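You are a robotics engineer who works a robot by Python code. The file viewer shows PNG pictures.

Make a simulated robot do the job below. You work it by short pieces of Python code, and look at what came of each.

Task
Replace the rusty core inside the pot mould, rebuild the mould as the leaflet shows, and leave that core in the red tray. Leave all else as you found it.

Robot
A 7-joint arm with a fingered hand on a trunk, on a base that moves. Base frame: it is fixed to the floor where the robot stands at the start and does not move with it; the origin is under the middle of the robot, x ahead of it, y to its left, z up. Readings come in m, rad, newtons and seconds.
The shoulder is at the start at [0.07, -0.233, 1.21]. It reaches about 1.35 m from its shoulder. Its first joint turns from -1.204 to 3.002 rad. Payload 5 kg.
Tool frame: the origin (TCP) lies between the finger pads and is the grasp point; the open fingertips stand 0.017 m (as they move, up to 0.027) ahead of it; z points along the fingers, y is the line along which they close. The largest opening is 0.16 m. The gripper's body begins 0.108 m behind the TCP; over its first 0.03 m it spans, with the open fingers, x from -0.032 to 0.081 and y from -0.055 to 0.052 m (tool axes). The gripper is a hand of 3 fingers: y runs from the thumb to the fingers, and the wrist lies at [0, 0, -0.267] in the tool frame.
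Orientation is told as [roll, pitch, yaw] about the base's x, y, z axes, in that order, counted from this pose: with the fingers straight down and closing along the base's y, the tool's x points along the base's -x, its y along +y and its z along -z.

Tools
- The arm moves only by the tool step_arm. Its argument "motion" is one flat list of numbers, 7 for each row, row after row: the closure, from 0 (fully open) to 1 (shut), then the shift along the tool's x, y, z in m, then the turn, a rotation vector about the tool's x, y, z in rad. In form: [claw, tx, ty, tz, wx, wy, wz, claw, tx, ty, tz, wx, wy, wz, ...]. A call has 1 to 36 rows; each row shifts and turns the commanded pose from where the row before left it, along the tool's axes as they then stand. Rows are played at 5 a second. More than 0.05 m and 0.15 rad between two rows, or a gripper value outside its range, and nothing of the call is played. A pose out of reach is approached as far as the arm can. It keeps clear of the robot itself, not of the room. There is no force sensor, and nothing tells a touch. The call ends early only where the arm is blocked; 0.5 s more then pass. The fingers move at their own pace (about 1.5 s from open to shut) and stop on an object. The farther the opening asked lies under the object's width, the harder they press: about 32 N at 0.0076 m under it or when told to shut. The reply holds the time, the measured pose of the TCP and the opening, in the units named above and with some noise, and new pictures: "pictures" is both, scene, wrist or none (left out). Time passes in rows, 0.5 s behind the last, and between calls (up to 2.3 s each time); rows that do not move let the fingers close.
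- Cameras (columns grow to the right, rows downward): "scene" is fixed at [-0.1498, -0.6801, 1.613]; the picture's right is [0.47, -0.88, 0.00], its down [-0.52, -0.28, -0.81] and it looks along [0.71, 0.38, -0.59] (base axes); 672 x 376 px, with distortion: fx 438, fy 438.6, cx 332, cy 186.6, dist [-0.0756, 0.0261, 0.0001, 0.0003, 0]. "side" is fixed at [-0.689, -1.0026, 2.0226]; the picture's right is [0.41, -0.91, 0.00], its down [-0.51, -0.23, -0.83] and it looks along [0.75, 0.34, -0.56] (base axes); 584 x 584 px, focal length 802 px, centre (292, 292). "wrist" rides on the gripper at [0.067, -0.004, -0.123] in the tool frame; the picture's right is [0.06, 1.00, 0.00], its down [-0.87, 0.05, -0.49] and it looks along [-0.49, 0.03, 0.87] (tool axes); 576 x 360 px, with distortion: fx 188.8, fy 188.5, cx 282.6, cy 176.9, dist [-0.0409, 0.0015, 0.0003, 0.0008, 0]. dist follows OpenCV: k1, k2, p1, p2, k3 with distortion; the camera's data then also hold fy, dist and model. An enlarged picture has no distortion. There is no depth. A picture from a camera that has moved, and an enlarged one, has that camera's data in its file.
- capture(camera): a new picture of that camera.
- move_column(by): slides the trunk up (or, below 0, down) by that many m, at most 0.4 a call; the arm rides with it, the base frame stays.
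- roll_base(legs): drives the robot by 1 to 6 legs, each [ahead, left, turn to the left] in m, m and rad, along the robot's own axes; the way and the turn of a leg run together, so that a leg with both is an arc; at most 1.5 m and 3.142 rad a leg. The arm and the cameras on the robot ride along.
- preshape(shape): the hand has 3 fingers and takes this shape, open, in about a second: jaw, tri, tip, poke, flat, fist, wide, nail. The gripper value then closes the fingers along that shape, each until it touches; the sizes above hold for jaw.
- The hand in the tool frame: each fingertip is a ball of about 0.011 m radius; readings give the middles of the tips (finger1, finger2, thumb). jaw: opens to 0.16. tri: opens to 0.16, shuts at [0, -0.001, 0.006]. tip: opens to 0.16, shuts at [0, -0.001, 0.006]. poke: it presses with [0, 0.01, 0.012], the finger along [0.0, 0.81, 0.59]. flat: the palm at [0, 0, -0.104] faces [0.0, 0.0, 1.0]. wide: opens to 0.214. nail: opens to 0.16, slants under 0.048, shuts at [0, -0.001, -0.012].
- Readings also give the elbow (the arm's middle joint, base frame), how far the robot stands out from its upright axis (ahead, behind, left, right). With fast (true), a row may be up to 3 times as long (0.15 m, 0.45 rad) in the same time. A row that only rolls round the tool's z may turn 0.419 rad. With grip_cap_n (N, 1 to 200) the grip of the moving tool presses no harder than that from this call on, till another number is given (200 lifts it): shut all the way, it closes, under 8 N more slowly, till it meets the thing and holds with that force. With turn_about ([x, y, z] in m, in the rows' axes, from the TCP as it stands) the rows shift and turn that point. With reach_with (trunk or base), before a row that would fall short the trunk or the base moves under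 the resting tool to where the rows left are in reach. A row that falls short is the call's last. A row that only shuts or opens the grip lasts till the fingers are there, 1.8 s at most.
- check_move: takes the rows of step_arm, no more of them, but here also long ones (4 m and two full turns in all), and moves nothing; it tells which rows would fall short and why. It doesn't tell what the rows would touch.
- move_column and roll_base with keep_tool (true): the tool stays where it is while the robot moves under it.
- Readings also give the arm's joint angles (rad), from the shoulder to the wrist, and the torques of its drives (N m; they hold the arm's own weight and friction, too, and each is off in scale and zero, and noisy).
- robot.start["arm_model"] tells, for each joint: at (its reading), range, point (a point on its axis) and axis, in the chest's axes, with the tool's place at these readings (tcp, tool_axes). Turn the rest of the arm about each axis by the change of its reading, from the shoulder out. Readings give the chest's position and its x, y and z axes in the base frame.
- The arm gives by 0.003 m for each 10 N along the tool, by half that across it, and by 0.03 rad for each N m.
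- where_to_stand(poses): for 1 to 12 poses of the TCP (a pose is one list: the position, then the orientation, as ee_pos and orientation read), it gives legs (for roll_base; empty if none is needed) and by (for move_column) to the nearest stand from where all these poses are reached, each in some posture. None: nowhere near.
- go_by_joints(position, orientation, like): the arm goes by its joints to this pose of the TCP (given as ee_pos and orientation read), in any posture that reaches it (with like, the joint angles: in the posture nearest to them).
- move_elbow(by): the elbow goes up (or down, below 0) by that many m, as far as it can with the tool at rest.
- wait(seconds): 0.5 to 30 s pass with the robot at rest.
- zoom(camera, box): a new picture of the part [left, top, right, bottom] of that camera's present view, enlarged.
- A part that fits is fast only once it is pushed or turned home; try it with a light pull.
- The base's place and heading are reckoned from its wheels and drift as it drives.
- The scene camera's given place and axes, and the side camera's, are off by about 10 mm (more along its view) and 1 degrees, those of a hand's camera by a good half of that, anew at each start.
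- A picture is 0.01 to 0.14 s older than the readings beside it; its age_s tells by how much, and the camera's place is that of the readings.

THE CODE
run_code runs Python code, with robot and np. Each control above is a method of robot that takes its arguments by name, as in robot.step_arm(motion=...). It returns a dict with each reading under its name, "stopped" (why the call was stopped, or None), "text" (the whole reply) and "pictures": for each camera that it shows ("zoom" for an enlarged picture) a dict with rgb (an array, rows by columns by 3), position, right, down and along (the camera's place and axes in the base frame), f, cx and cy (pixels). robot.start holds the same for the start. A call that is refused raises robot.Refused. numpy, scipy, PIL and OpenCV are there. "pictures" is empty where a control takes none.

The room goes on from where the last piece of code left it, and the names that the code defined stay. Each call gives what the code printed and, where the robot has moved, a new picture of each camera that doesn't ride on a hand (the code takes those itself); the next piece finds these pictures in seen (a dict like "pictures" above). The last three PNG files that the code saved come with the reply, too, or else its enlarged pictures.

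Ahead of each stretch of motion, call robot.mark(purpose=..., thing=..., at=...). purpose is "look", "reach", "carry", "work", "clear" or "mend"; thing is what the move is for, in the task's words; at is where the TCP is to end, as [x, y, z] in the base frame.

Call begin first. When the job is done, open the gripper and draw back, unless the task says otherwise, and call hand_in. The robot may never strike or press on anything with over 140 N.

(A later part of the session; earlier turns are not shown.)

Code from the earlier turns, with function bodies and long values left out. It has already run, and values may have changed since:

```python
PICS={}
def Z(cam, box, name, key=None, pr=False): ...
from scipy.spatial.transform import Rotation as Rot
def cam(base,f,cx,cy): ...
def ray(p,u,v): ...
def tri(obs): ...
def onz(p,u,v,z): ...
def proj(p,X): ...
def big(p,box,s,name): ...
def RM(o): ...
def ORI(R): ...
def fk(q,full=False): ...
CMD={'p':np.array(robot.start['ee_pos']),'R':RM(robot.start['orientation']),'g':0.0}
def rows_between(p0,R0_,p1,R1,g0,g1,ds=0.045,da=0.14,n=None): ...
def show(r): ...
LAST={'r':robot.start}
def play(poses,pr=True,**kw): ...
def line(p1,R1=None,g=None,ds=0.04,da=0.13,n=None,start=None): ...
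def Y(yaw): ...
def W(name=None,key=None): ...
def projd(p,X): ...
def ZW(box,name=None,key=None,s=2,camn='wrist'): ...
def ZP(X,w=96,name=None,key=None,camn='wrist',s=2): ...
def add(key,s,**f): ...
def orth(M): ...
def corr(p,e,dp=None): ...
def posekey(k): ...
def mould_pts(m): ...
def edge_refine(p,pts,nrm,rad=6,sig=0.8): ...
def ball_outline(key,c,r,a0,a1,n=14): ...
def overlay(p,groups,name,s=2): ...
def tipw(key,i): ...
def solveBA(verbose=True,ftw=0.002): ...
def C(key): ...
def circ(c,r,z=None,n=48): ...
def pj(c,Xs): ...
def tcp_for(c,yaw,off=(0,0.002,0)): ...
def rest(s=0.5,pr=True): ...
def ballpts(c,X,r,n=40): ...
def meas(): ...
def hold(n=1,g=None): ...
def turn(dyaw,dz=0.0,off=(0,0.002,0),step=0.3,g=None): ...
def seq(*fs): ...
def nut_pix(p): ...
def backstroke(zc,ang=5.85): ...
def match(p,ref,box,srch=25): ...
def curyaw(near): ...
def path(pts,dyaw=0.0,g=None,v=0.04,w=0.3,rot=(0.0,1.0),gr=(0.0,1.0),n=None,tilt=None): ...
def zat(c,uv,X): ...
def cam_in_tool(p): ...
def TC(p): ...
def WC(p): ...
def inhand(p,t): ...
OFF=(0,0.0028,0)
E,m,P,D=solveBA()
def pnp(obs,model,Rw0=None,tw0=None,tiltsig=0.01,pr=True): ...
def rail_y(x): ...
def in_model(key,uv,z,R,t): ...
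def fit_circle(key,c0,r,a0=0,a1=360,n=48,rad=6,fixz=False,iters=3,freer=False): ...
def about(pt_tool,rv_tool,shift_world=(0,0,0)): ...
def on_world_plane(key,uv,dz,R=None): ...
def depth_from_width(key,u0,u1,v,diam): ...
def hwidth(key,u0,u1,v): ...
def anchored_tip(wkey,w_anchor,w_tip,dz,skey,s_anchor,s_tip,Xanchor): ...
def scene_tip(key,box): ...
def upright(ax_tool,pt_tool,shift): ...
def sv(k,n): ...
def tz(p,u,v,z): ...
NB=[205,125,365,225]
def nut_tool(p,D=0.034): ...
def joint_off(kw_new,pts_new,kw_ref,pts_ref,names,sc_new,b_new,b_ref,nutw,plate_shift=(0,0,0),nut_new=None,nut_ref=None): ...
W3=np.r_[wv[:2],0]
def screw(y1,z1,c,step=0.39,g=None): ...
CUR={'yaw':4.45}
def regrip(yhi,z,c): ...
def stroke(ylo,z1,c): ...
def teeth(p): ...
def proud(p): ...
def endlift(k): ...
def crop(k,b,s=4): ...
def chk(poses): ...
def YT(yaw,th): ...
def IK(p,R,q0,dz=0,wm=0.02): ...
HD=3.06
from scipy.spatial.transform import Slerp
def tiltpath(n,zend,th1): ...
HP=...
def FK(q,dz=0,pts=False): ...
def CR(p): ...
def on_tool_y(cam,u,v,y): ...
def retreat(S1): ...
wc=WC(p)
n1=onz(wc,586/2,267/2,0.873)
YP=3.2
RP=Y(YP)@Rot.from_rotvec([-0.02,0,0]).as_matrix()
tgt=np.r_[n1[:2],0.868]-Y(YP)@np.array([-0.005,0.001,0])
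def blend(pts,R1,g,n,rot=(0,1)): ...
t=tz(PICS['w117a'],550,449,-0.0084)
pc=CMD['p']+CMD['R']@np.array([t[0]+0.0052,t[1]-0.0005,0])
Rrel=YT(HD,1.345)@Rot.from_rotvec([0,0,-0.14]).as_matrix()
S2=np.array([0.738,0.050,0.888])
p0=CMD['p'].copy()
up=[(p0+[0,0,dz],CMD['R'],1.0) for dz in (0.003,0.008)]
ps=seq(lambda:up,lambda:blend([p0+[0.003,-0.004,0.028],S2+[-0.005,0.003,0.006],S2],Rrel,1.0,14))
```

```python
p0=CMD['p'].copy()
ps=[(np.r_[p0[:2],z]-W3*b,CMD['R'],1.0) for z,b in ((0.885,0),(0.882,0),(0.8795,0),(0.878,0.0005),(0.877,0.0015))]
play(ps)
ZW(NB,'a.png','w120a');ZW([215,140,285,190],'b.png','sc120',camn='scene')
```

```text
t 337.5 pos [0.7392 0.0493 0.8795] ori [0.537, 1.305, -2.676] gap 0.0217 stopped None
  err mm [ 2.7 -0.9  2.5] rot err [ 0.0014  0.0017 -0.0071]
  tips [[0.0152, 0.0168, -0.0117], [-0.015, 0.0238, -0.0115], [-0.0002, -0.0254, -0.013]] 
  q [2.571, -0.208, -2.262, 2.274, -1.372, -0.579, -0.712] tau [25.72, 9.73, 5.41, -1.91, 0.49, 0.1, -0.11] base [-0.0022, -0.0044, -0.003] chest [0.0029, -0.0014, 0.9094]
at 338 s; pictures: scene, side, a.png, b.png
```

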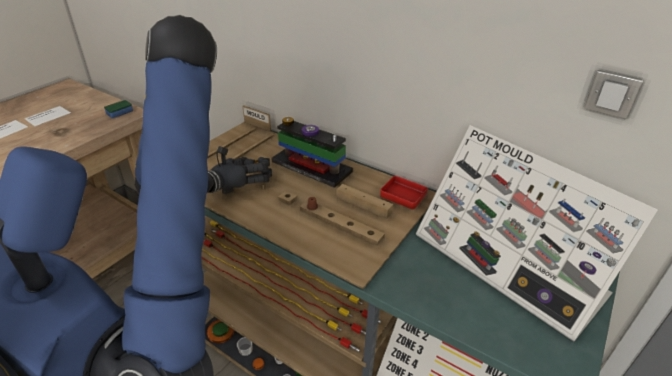

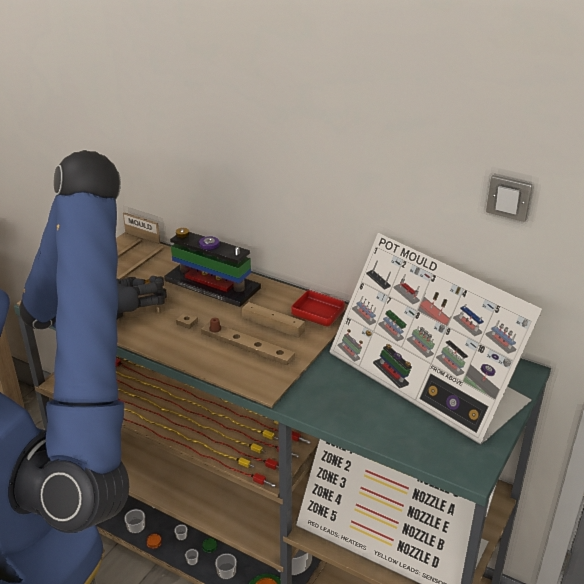

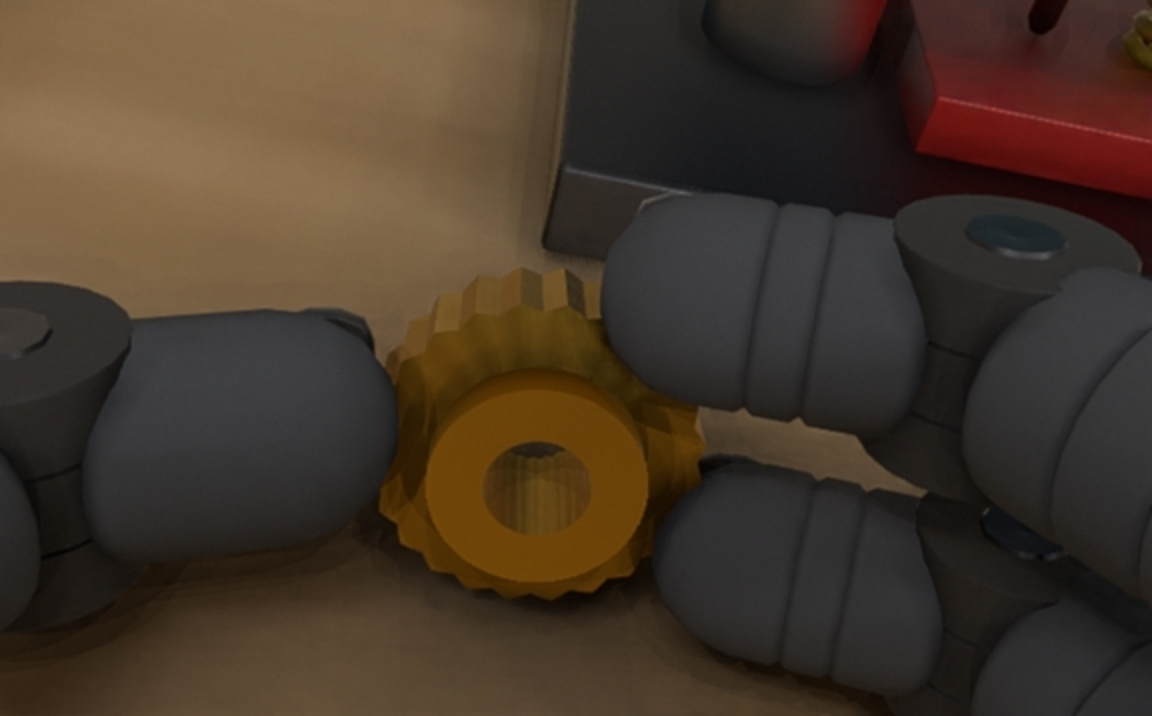

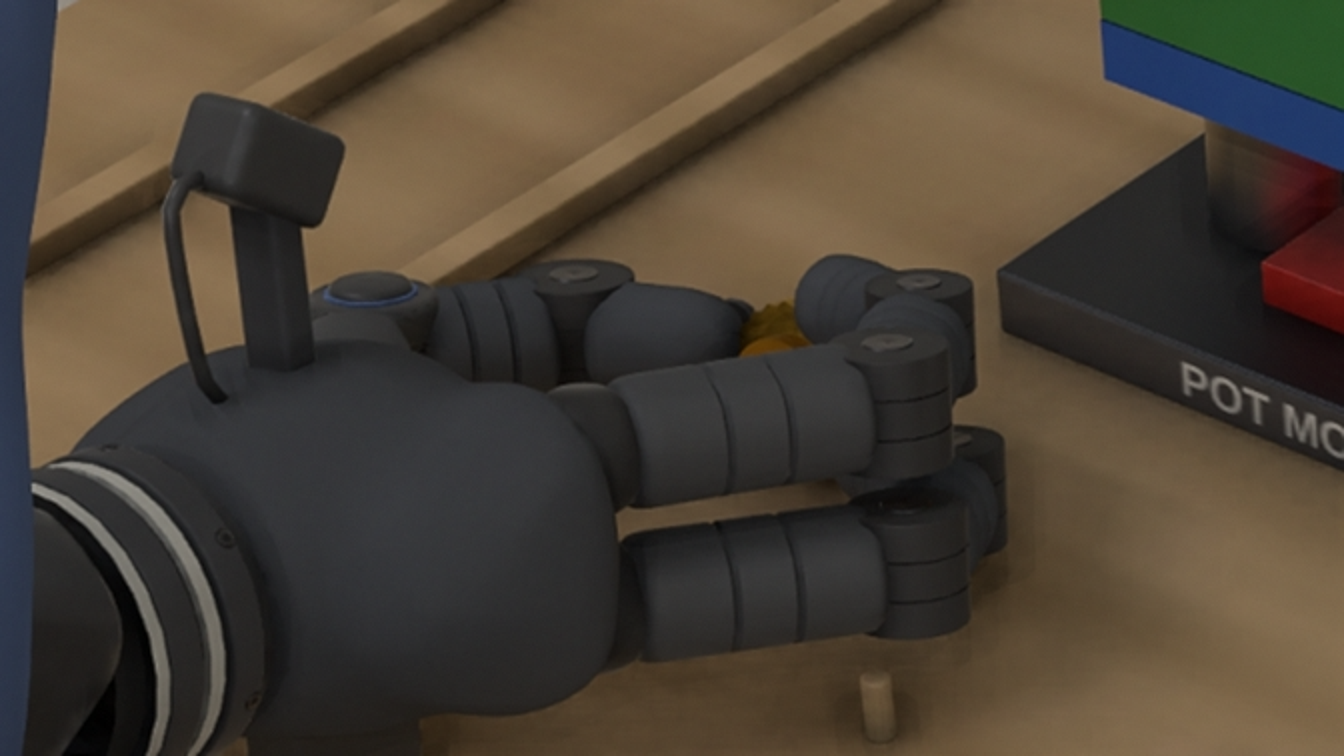

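```python
p0=CMD['p'].copy()
play([(p0+[0,0,0.001],CMD['R'],1.0),(p0+[0,0,0.001],CMD['R'],0.72),(p0+[0,0,0.001],CMD['R'],0.72),(p0+[0,0,0.001],CMD['R'],0.72),(p0+[0,0,0.003],CMD['R'],0.72)],grip_cap_n=8)
ZW(NB,'a.png','w121a');ZW([215,140,285,190],'b.png','sc121',camn='scene');W('c.png','w121')
```

```text
t 340.8 pos [0.7388 0.0493 0.8793] ori [0.534, 1.301, -2.678] gap 0.0487 stopped None
  err mm [ 2.3 -0.9 -0.7] rot err [ 0.0003  0.0056 -0.0062]
  tips [[0.0145, 0.0328, -0.0129], [-0.0145, 0.0355, -0.0102], [-0.0001, -0.0352, -0.0127]] 
  q [2.573, -0.208, -2.26, 2.276, -1.372, -0.578, -0.712] tau [34.55, 12.63, 4.77, -4.97, -3.21, -1.28, -0.2] base [-0.0022, -0.0044, -0.003] chest [0.0034, 0.0001, 0.9104]
at 341 s; pictures: scene, side, a.png, b.png, c.png
```

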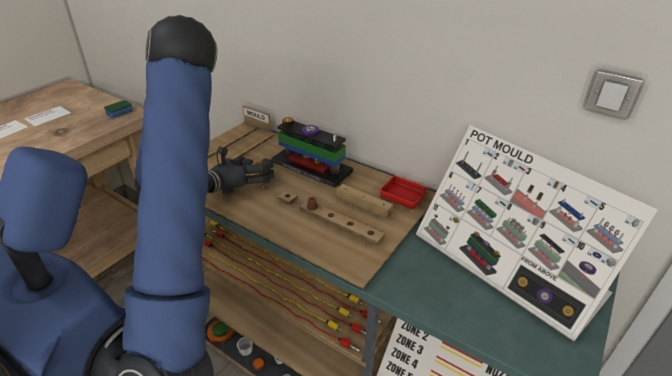

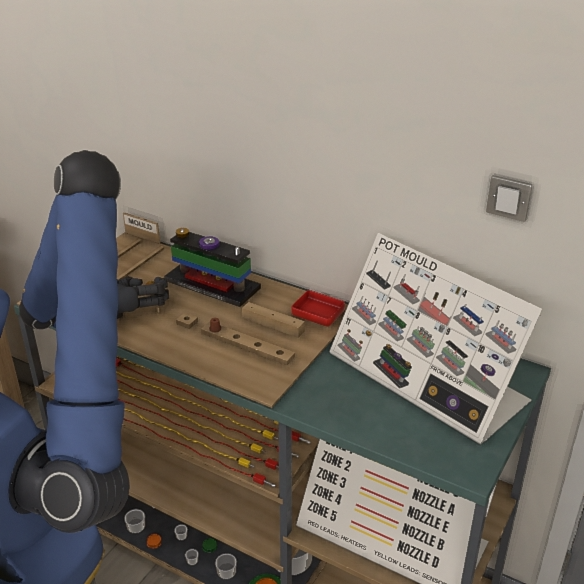

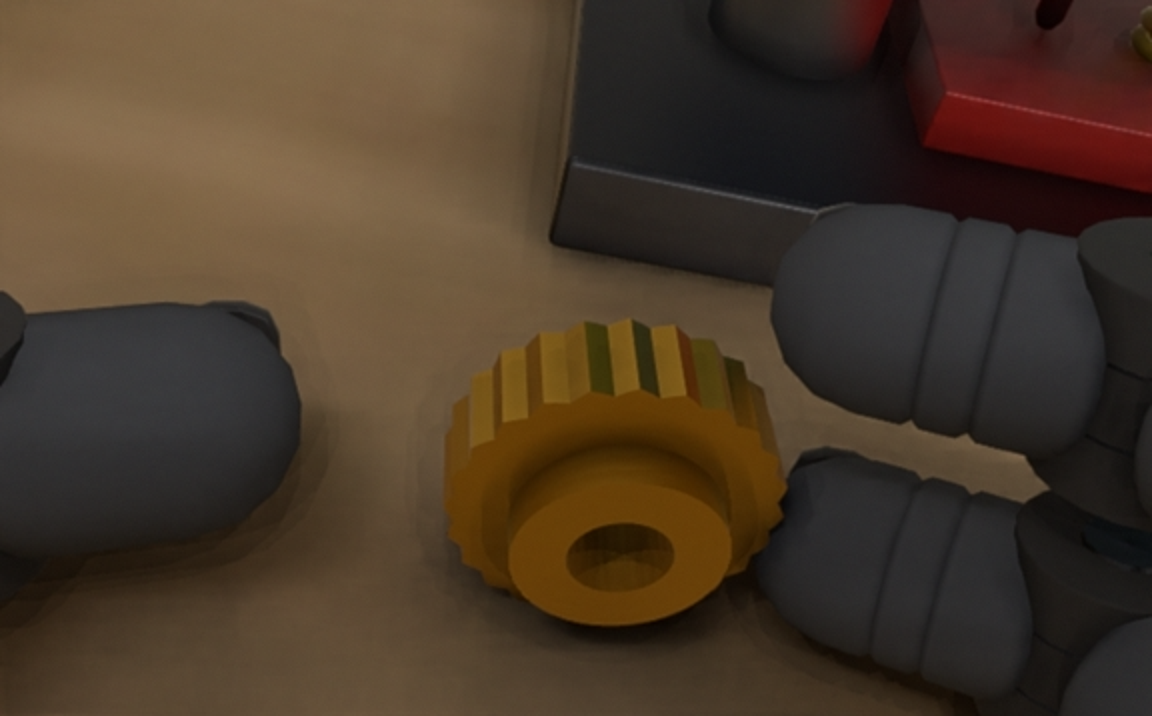

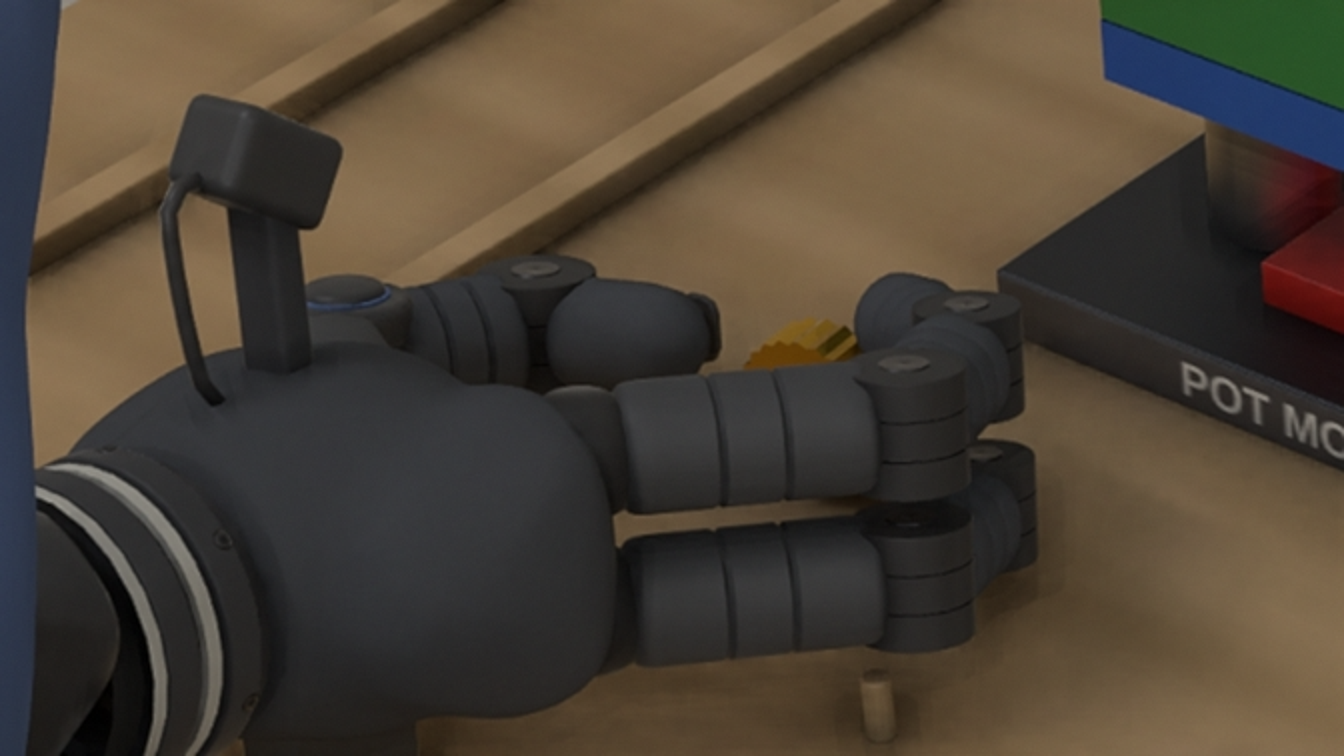

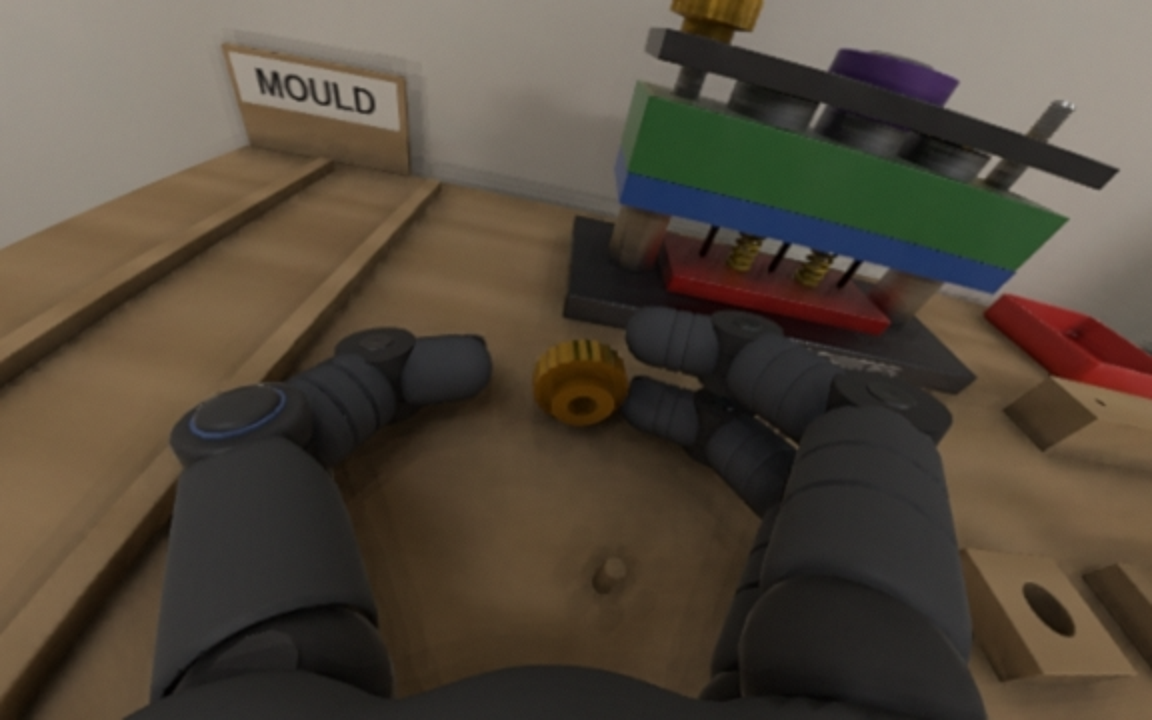

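```python
wc=WC(PICS['w121a'])
f=onz(wc,608/2,322/2,0.858+0.0335);b=onz(wc,617/2,392/2,0.858+0.0335);print('top front edge',f,'top back edge',b,np.linalg.norm(f-b))
bc=onz(wc,620/2,557/2,0.858+0.017);print('boss face centre',bc,'axis dir',(f-bc)[:2]/np.linalg.norm((f-bc)[:2]))
st=PICS['w121a']['state'];tips=np.array(st['ee_pos'])+np.array(st['fingertips'])@RM(st['orientation']).T;print('tips',tips.round(4),'cmd',CMD['p'])
print('base corner seen',onz(wc,551/2,243/2,0.858),'known',P['b_fl'])
```

```text
top front edge [0.7325 0.0442 0.8915] top back edge [0.7225 0.0441 0.8915] 0.00995543235849005
boss face centre [0.7162 0.0406 0.875 ] axis dir [0.9762 0.217 ]
tips [[0.7281 0.0197 0.9007]
 [0.7235 0.0133 0.8726]
 [0.7284 0.0852 0.8774]] cmd [0.7365 0.0502 0.88  ]
base corner seen [0.788  0.0412 0.858 ] known [0.7872 0.0417 0.876 ]
at 341 s; pictures: none, as the robot has not moved
```

```python
p0=CMD['p'].copy();R0_=CMD['R']
D=[(0.006,-0.004,0.002),(0.017,-0.008,0.007),(0.0215,-0.020,0.011),(0.0215,-0.034,0.012),(0.019,-0.041,0.012),(0.013,-0.042,0.012),(0.006,-0.042,0.012),(-0.001,-0.042,0.014),(-0.005,-0.041,0.022)]
ps=[(p0+np.array(d),R0_,0.72) for d in D]
r=chk(ps);print(r['text'].split('\n')[0])
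assert 'every row' in r['text']
play(ps);rest(0.5)
W('a.png','w122');ZW([215,140,285,190],'b.png','sc122',camn='scene')
```

```text
every row is in reach
t 343.0 pos [0.7314 0.0074 0.9019] ori [0.534, 1.301, -2.676] gap 0.0476 stopped None
  err mm [-0.1 -1.8 -0.1] rot err [ 0.0003  0.0056 -0.0042]
  tips [[0.0145, 0.0328, -0.0129], [-0.0144, 0.0325, -0.0124], [-0.0001, -0.0352, -0.0127]] 
  q [2.613, -0.12, -2.272, 2.34, -1.353, -0.604, -0.752] tau [32.69, 9.55, 4.7, -6.29, -2.9, -1.31, -0.18] base [-0.0022, -0.0044, -0.003] chest [0.0022, -0.0012, 0.9094]
t 343.5 pos [0.7318 0.0073 0.9014] ori [0.534, 1.301, -2.678] gap 0.0476 stopped None
  err mm [ 0.3 -1.9 -0.6] rot err [ 0.0003  0.0056 -0.0062]
  tips [[0.0145, 0.0328, -0.0129], [-0.0144, 0.0325, -0.0124], [-0.0001, -0.0352, -0.0127]] 
  q [2.613, -0.12, -2.274, 2.34, -1.353, -0.604, -0.75] tau [33.9, 9.06, 4.86, -6.45, -2.96, -1.31, -0.15] base [-0.0022, -0.0044, -0.003] chest [0.0024, -0.0011, 0.9094]
at 343 s; pictures: scene, side, a.png, b.png
```

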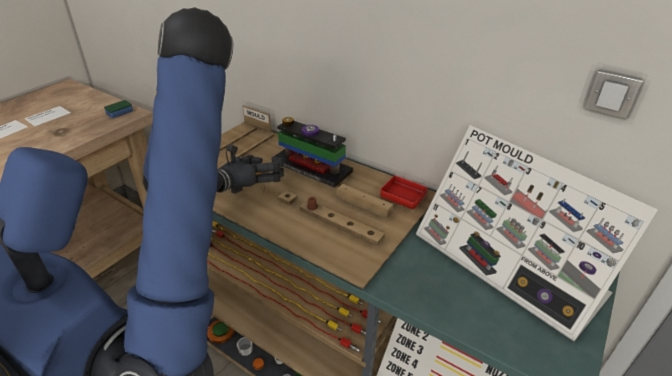

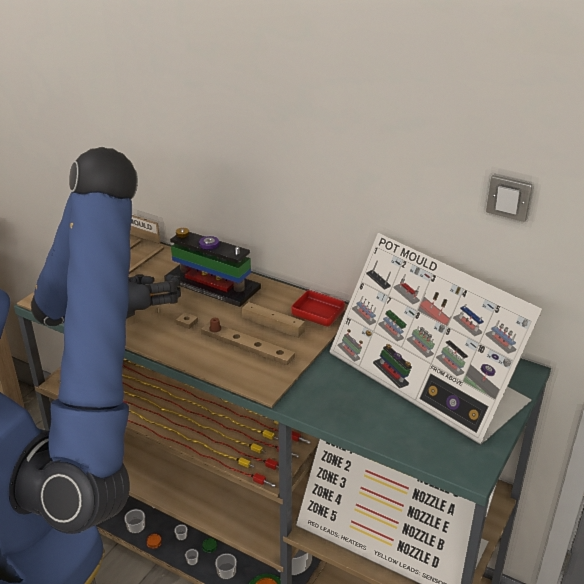

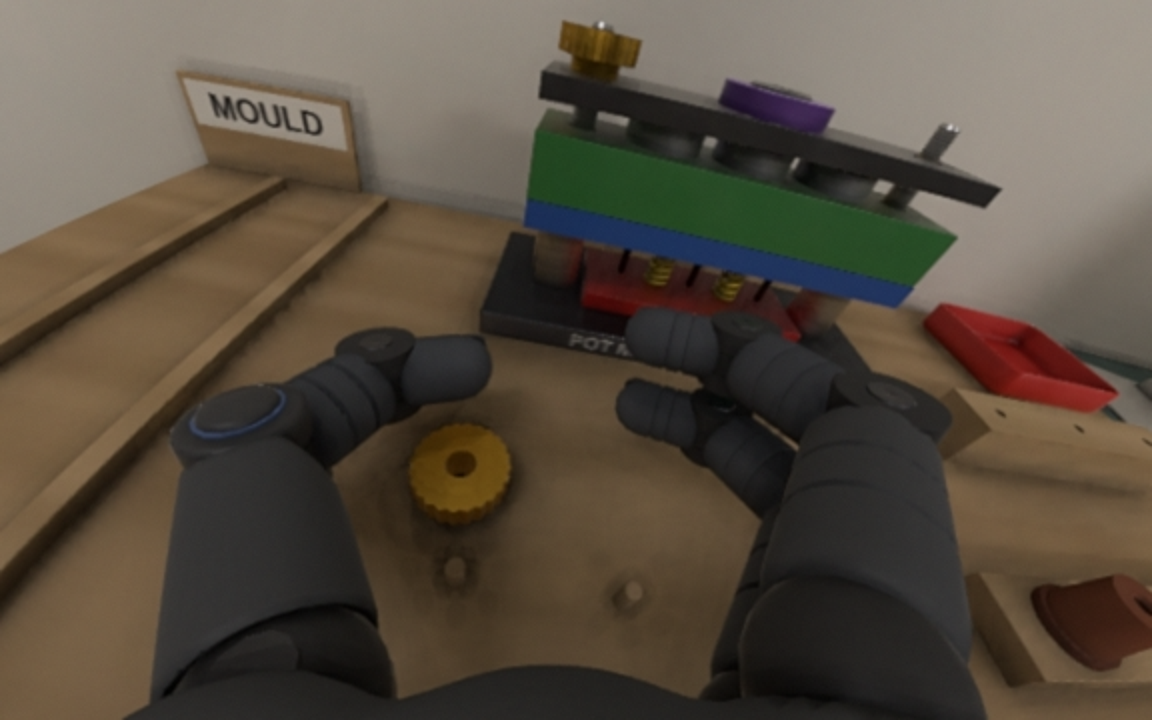

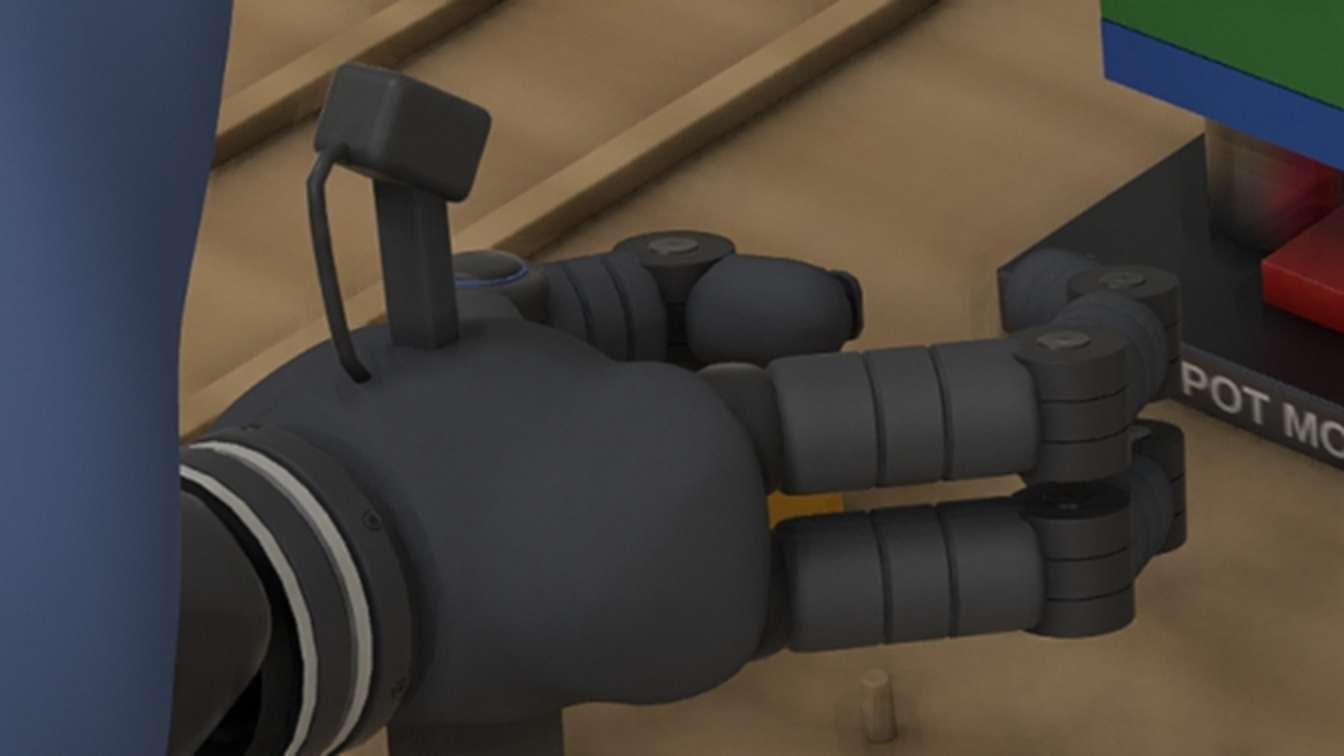

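```python
p=ZW([200,205,260,270],None,'w122a');uv=nut_pix(p);n2=onz(WC(p),uv[0]/2,uv[1]/2,0.8735);print(uv,n2)
hov=tcp_for([n2[0],n2[1],0.945],3.5,OFF)
ps=blend([CMD['p']+[-0.003,0.003,0.03],hov+[0.005,-0.005,0.003],hov],Y(3.5),0.5,14,rot=(0.05,1))
r=chk(ps);print(r['text'].split('\n')[0]);assert 'every row' in r['text']
robot.mark(purpose='mend',thing='right brass nut of the mould (grip it anew)',at=[float(hov[0]),float(hov[1]),0.878])
play(ps);CUR['yaw']=3.5
r=robot.preshape(shape='jaw');LAST['r']=r;CMD['g']=0.0;show(r)
r=robot.move_column(by=0.3,keep_tool=True);LAST['r']=r;show(r);print(r['stopped'],r['trunk travel left (down, up)'])
ZW([245,120,325,190],'a.png','w123a');W('b.png','w123')
```

```text
[585.9953 354.3803] [0.6929 0.0381 0.8735]
every row is in reach
t 346.6 pos [0.6931 0.0412 0.9445] ori [-0.002, -0.001, -2.789] gap 0.0799 stopped None
  err mm [ 1.2  0.5 -0.5] rot err [ 0.0015  0.0016 -0.0058]
  tips [[0.0142, 0.0501, 0.006], [-0.0147, 0.0503, 0.0058], [-0.0005, -0.0526, 0.0051]] 
  q [2.496, 0.208, -2.058, 1.689, -1.215, 0.86, -2.08] tau [43.88, 2.02, 11.53, -11.26, -0.24, -0.34, -0.11] base [-0.0022, -0.0044, -0.003] chest [0.0034, -0.0013, 0.9093]
t 347.5 pos [0.6934 0.0411 0.9445] ori [-0.002, -0.001, -2.791] gap 0.1583 stopped None
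  err mm [ 1.5  0.4 -0.5] rot err [ 0.0015  0.0016 -0.0078]
  tips [[0.0155, 0.0896, 0.0059], [-0.0143, 0.0898, 0.0056], [0.0001, -0.0896, 0.0069]] 
  q [2.496, 0.208, -2.058, 1.688, -1.215, 0.859, -2.08] tau [43.44, 2.75, 12.08, -11.27, -0.32, -0.36, -0.19] base [-0.0022, -0.0044, -0.003] chest [0.0034, -0.0014, 0.9093]
t 352.4 pos [0.6923 0.04   0.9426] ori [-0.001, 0.0, -2.784] gap 0.1594 stopped None
  err mm [ 0.4 -0.7 -2.4] rot err [ 0.0009  0.0004 -0.0008]
  tips [[0.0155, 0.0896, 0.0059], [-0.0143, 0.0898, 0.0056], [0.0002, -0.0918, 0.0049]] 
  q [2.155, 0.215, -2.136, 1.888, -0.997, 0.412, -1.868] tau [51.24, 0.27, 15.33, -5.97, -0.32, -0.11, -0.19] base [-0.0022, -0.0044, -0.003] chest [0.0061, -0.002, 1.2069]
None [-0.6, 0.34]
at 352 s; pictures: scene, side, a.png, b.png
```

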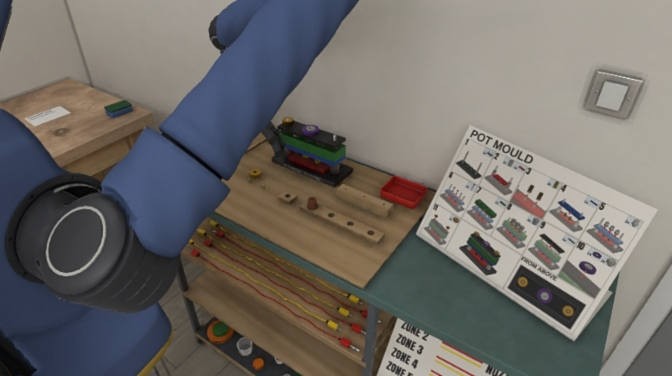

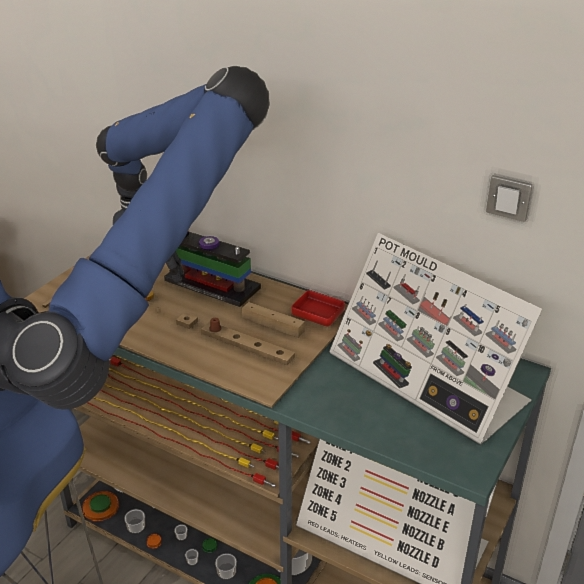

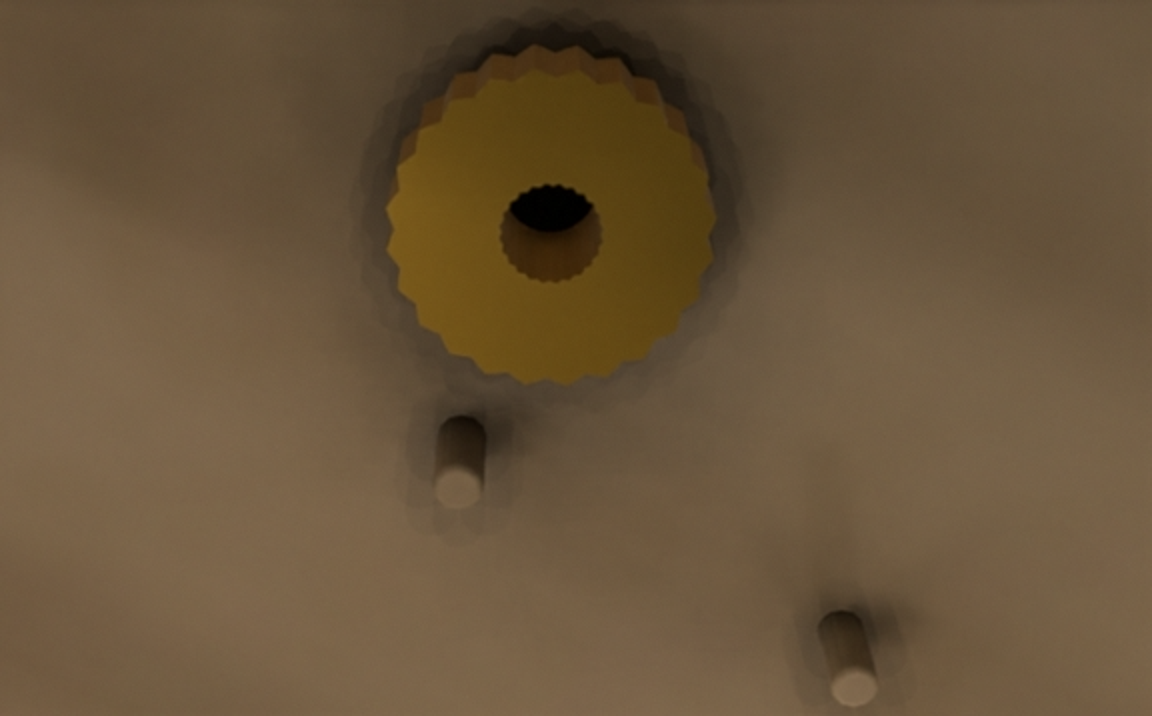

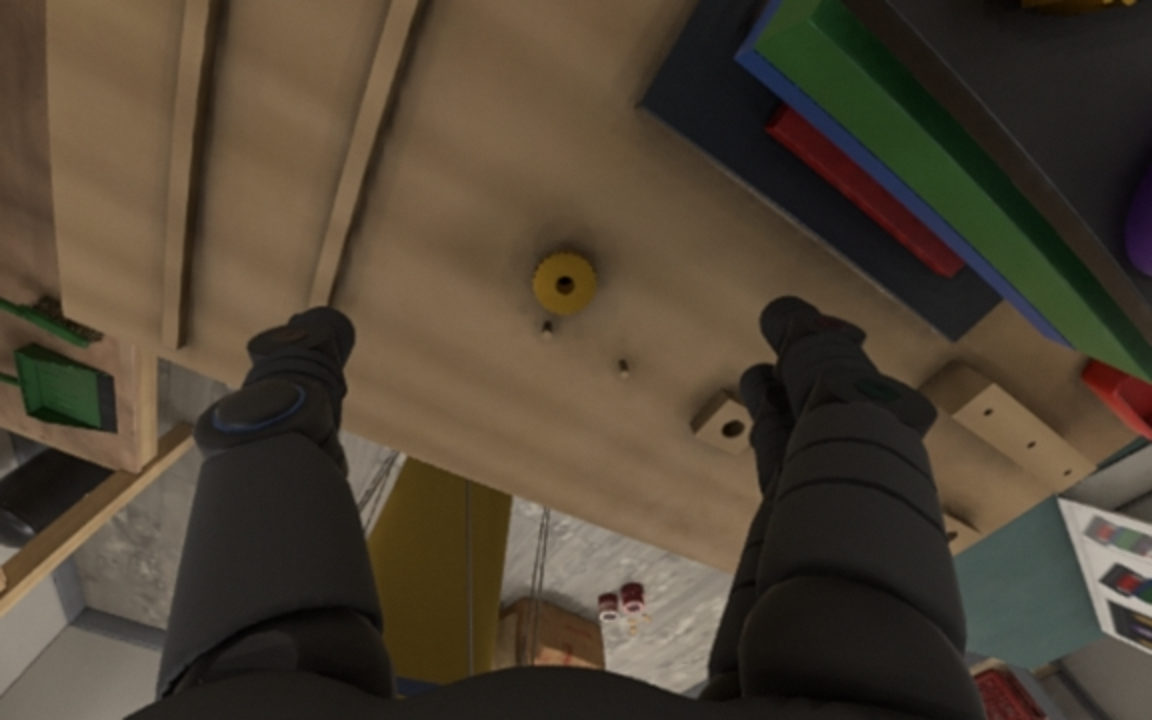

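```python
CMD['p']=np.array([0.6923,0.0402,0.9432])
t=tz(PICS['w123a'],551,233,0.9432-0.877);print('nut in tool',t,'peg',tz(PICS['w123a'],458,487,0.9432-0.874))
tgt=CMD['p']+CMD['R']@np.array([t[0],t[1]-0.0026,0]);tgt[2]=0.884;print(tgt)
zs=[0.941,0.936,0.928,0.918,0.907,0.897,0.890,0.886,0.884];gs=[0.2,0.38,0.52,0.62,0.67,0.68,0.68,0.68,0.68]
p0=CMD['p'].copy()
play([(np.r_[p0[:2]+(tgt-p0)[:2]*min(1,(i+1)/4),z],CMD['R'],g) for i,(z,g) in enumerate(zip(zs,gs))],grip_cap_n=15);rest(0.5)
ZW(NB,'a.png','w124a');print(nut_tool(PICS['w124a']))
```

```text
nut in tool [0.0037 0.003  0.0662] peg [-0.028  -0.0059  0.0692]
[0.6959 0.0411 0.884 ]
t 354.7 pos [0.6958 0.042  0.8853] ori [-0.001, 0.0, -2.784] gap 0.0529 stopped None
  err mm [-0.1  0.9  1.3] rot err [ 0.0009  0.0004 -0.0008]
  tips [[0.0153, 0.0362, 0.0055], [-0.014, 0.0356, 0.0058], [0.0, -0.0403, 0.0044]] 
  q [2.077, 0.199, -2.164, 1.878, -0.972, 0.332, -1.868] tau [51.45, 0.93, 14.84, -4.84, -0.14, -0.39, -0.19] base [-0.0022, -0.0044, -0.003] chest [0.0062, -0.002, 1.2069]
t 355.2 pos [0.6962 0.042  0.8849] ori [-0.001, 0.0, -2.784] gap 0.0502 stopped None
  err mm [0.3 0.9 0.9] rot err [ 0.0009  0.0004 -0.0008]
  tips [[0.0153, 0.0362, 0.0055], [-0.015, 0.0361, 0.0069], [0.0005, -0.0366, 0.0052]] 
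  q [2.075, 0.199, -2.164, 1.878, -0.97, 0.332, -1.869] tau [52.48, 0.27, 15.09, -4.75, -0.23, -0.33, -0.1] base [-0.0022, -0.0044, -0.003] chest [0.0063, -0.002, 1.2069]
(np.float64(560.6747967479674), np.float64(300.3658536585366), np.float64(297.52941176470586))
at 355 s; pictures: scene, side, a.png
```

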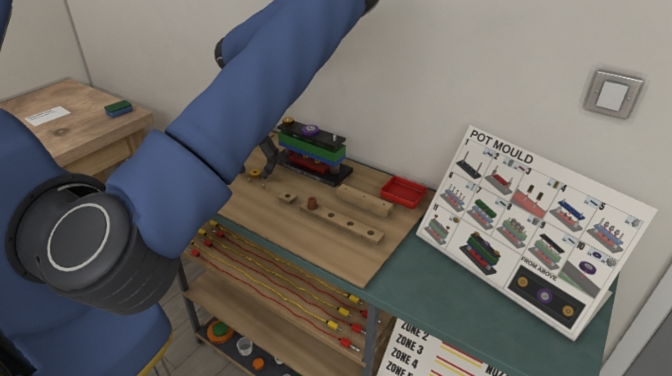

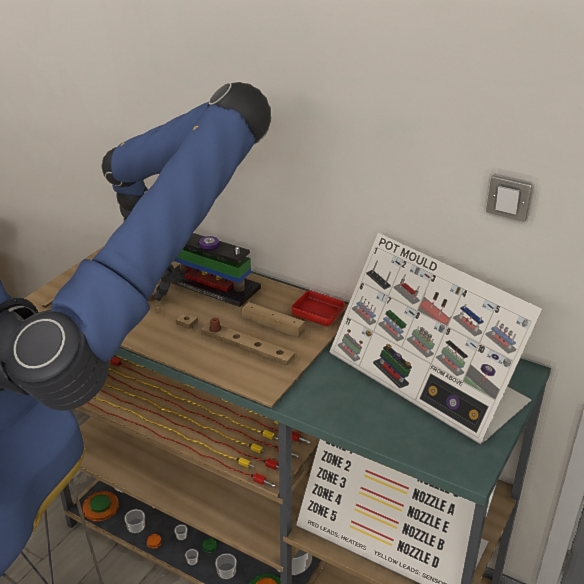

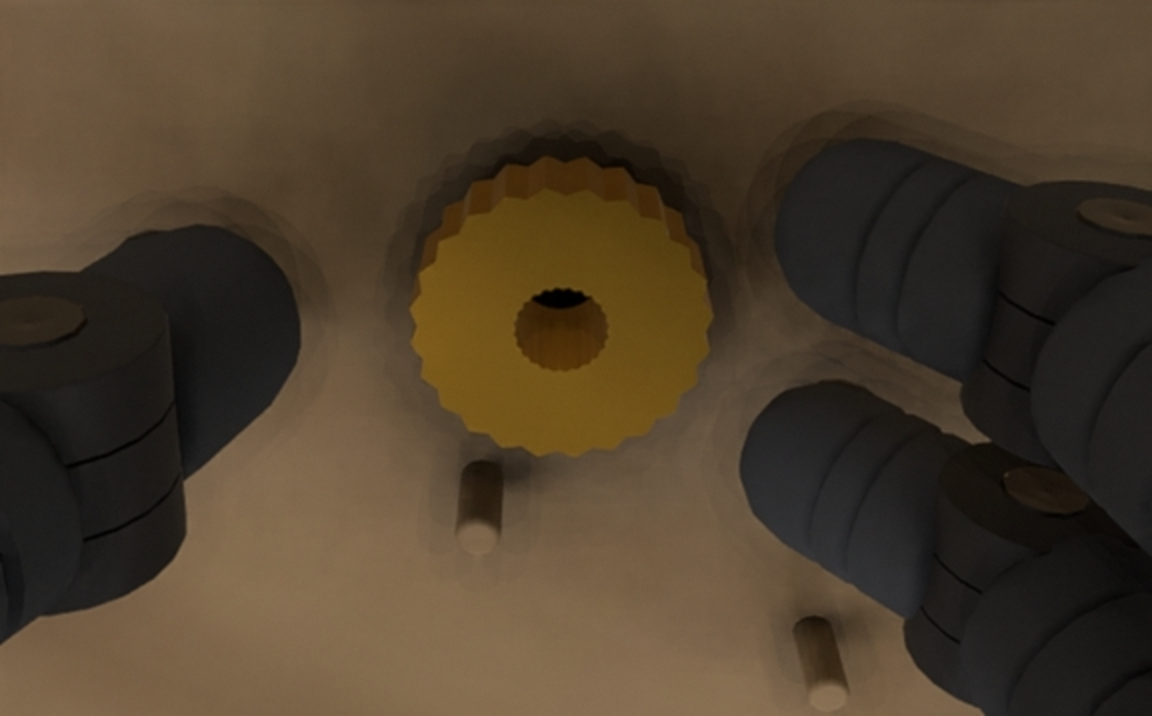

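```python
t=tz(PICS['w124a'],561,329,0.0083);print(t)
pc=CMD['p']+CMD['R']@np.array([t[0],t[1]-0.0028,0])
play([(np.r_[pc[:2],z],CMD['R'],g) for z,g in ((0.881,0.70),(0.8785,0.72),(0.877,0.73),(0.8764,0.73))])
play(hold(3,1.0),grip_cap_n=15)
ZW(NB,'a.png','w125a')
```

```text
[-0.0002  0.003   0.0083]
t 356.2 pos [0.6958 0.0414 0.8778] ori [-0.001, 0.0, -2.784] gap 0.0441 stopped None
  err mm [0.  0.6 1.4] rot err [ 0.0009  0.0004 -0.0008]
  tips [[0.0155, 0.0326, 0.0059], [-0.015, 0.0309, 0.0056], [-0.0004, -0.0331, 0.0055]] 
  q [2.066, 0.199, -2.169, 1.878, -0.969, 0.321, -1.869] tau [52.45, 0.08, 15.58, -4.82, -0.16, -0.35, -0.16] base [-0.0022, -0.0044, -0.003] chest [0.0063, -0.002, 1.2069]
t 357.8 pos [0.6959 0.0414 0.8777] ori [-0.001, 0.0, -2.784] gap 0.0258 stopped None
  err mm [0.1 0.6 1.3] rot err [ 0.0009  0.0004 -0.0008]
  tips [[0.0154, 0.0224, 0.0059], [-0.0153, 0.0219, 0.0066], [-0.0002, -0.0244, 0.0047]] 
  q [2.066, 0.199, -2.169, 1.878, -0.969, 0.321, -1.869] tau [52.86, 0.45, 15.07, -4.21, -0.09, -0.36, -0.07] base [-0.0022, -0.0044, -0.003] chest [0.0064, -0.002, 1.2069]
at 358 s; pictures: scene, side, a.png
```

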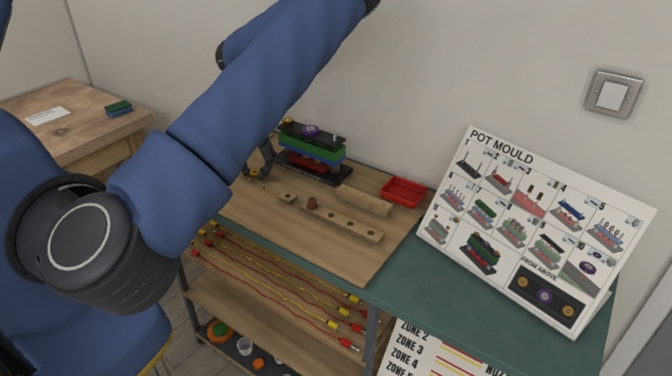

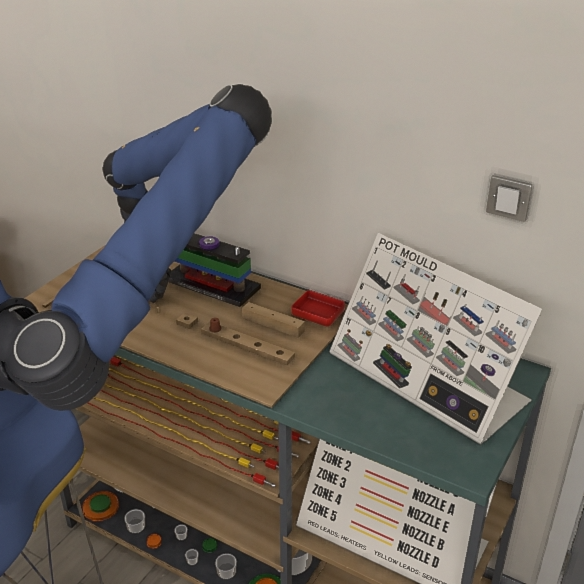

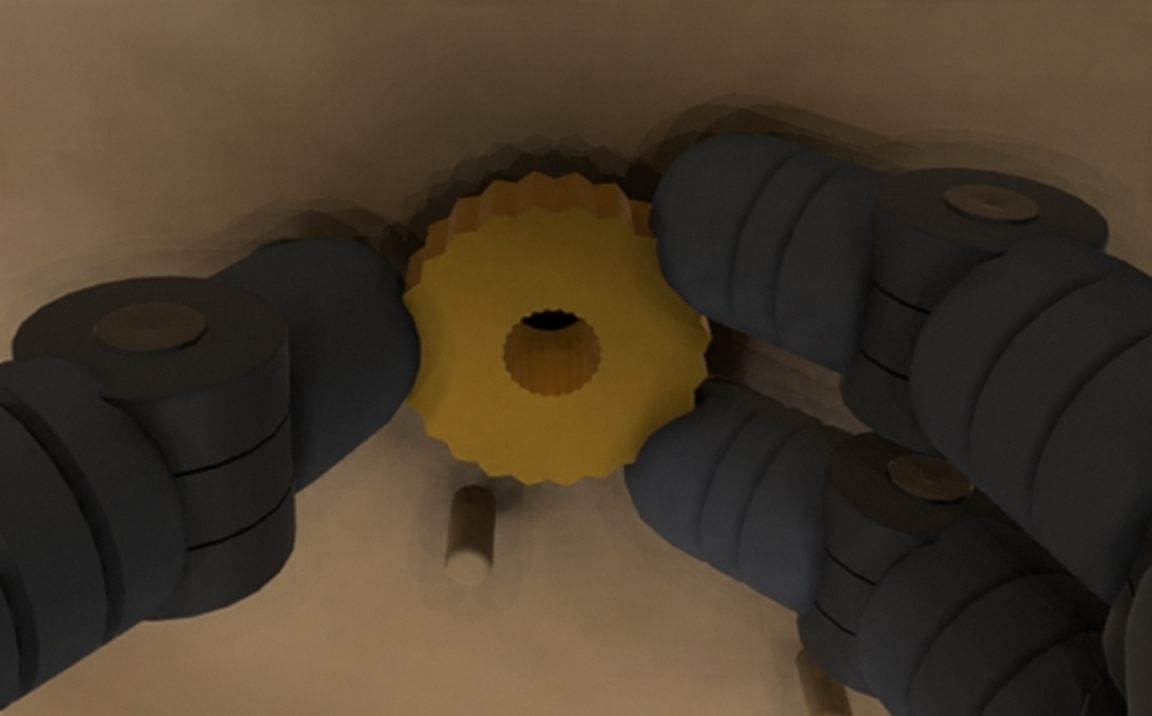

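```python
robot.mark(purpose='carry',thing='right brass nut of the mould',at=[0.812,-0.164,1.006])
p0=CMD['p'].copy()
play([(p0+[0,0,dz],CMD['R'],1.0) for dz in (0.004,0.011,0.02)])
ZW(NB,'a.png','w126a');print(match(PICS['w126a'],PICS['w125a'],(235,110,315,235),srch=20))
rest(0.5,pr=False);ZW(NB,None,'w126b');print(match(PICS['w126b'],PICS['w125a'],(235,110,315,235),srch=20))
```

```text
t 358.8 pos [0.6968 0.0399 0.8989] ori [-0.001, 0.0, -2.784] gap 0.0253 stopped None
  err mm [ 1.  -0.9  2.5] rot err [ 0.0009  0.0004 -0.0008]
  tips [[0.0154, 0.0224, 0.0059], [-0.0153, 0.0219, 0.0066], [-0.0002, -0.0244, 0.0047]] 
  q [2.093, 0.202, -2.164, 1.881, -0.972, 0.346, -1.869] tau [51.36, 0.63, 14.28, -4.82, -0.15, -0.23, -0.25] base [-0.0022, -0.0044, -0.003] chest [0.0053, -0.0023, 1.2087]
(array([-0.3284,  4.3531]), 0.8346403241157532)
(array([-0.3633,  4.2959]), 0.8339455127716064)
at 359 s; pictures: scene, side, a.png
```

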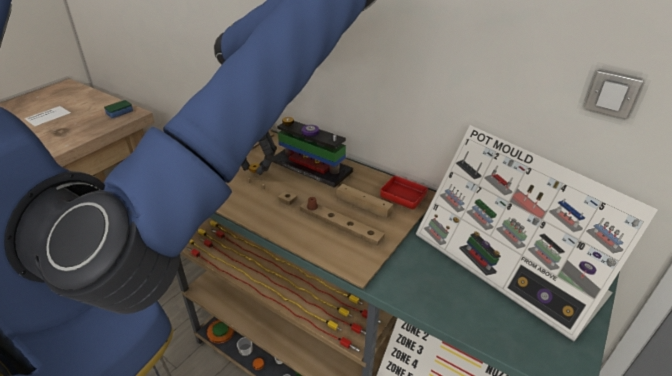

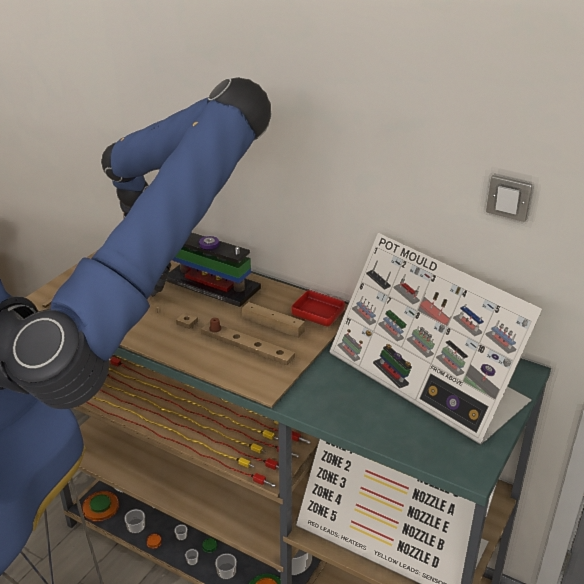

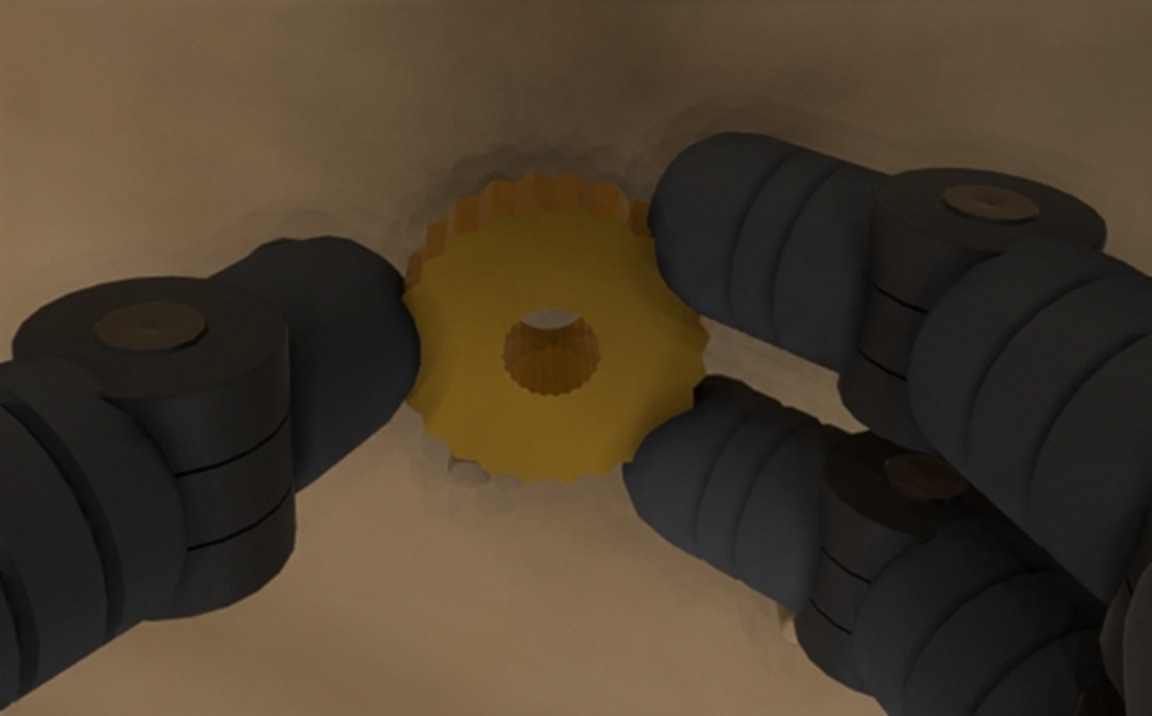

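```python
nt=tz(PICS['w126a'],551,353,0.001);print(nt)
c0=CMD['p'].copy()
tgt=tcp_for([0.8143,-0.1658,1.024],4.1,(nt[0],nt[1],0))
ps=path([c0+[0,0,.03],c0+[0.003,-0.015,.11],[0.745,-0.09,1.06],tgt+[-0.008,0.008,.035],tgt],dyaw=4.1-3.5,v=0.03,w=0.12,rot=(0.15,0.92))
print(len(ps))
play(ps);rest(0.6);CUR['yaw']=4.1
ZW(NB,'a.png','w127a');ZW([290,105,360,155],'b.png','sc127',camn='scene');ZW([215,60,355,215],'c.png','w127b')
```

```text
[0.0006 0.0018 0.001 ]
16
t 362.9 pos [ 0.8116 -0.1642  1.0258] ori [0.006, -0.005, -2.19] gap 0.0243 stopped None
  err mm [-0.9  1.   1.8] rot err [-0.0075 -0.002  -0.0068]
  tips [[0.0151, 0.0214, 0.0062], [-0.0153, 0.0219, 0.0066], [-0.0002, -0.0244, 0.0047]] 
  q [2.311, 0.379, -2.396, 1.712, -0.99, 0.593, -2.869] tau [50.85, -6.68, 13.2, -8.61, -0.13, -0.32, -0.16] base [-0.0022, -0.0044, -0.003] chest [0.006, -0.0045, 1.2101]
t 363.5 pos [ 0.8114 -0.1642  1.0253] ori [0.006, -0.005, -2.19] gap 0.024 stopped None
  err mm [-1.1  1.   1.3] rot err [-0.0075 -0.002  -0.0068]
  tips [[0.0151, 0.0214, 0.0062], [-0.0152, 0.0209, 0.006], [-0.0001, -0.024, 0.0049]] 
  q [2.309, 0.379, -2.396, 1.714, -0.99, 0.593, -2.868] tau [51.82, -7.6, 14.02, -7.93, -0.18, -0.38, 0.01] base [-0.0022, -0.0044, -0.003] chest [0.0059, -0.0044, 1.2101]
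at 363 s; pictures: scene, side, a.png, b.png, c.png
```

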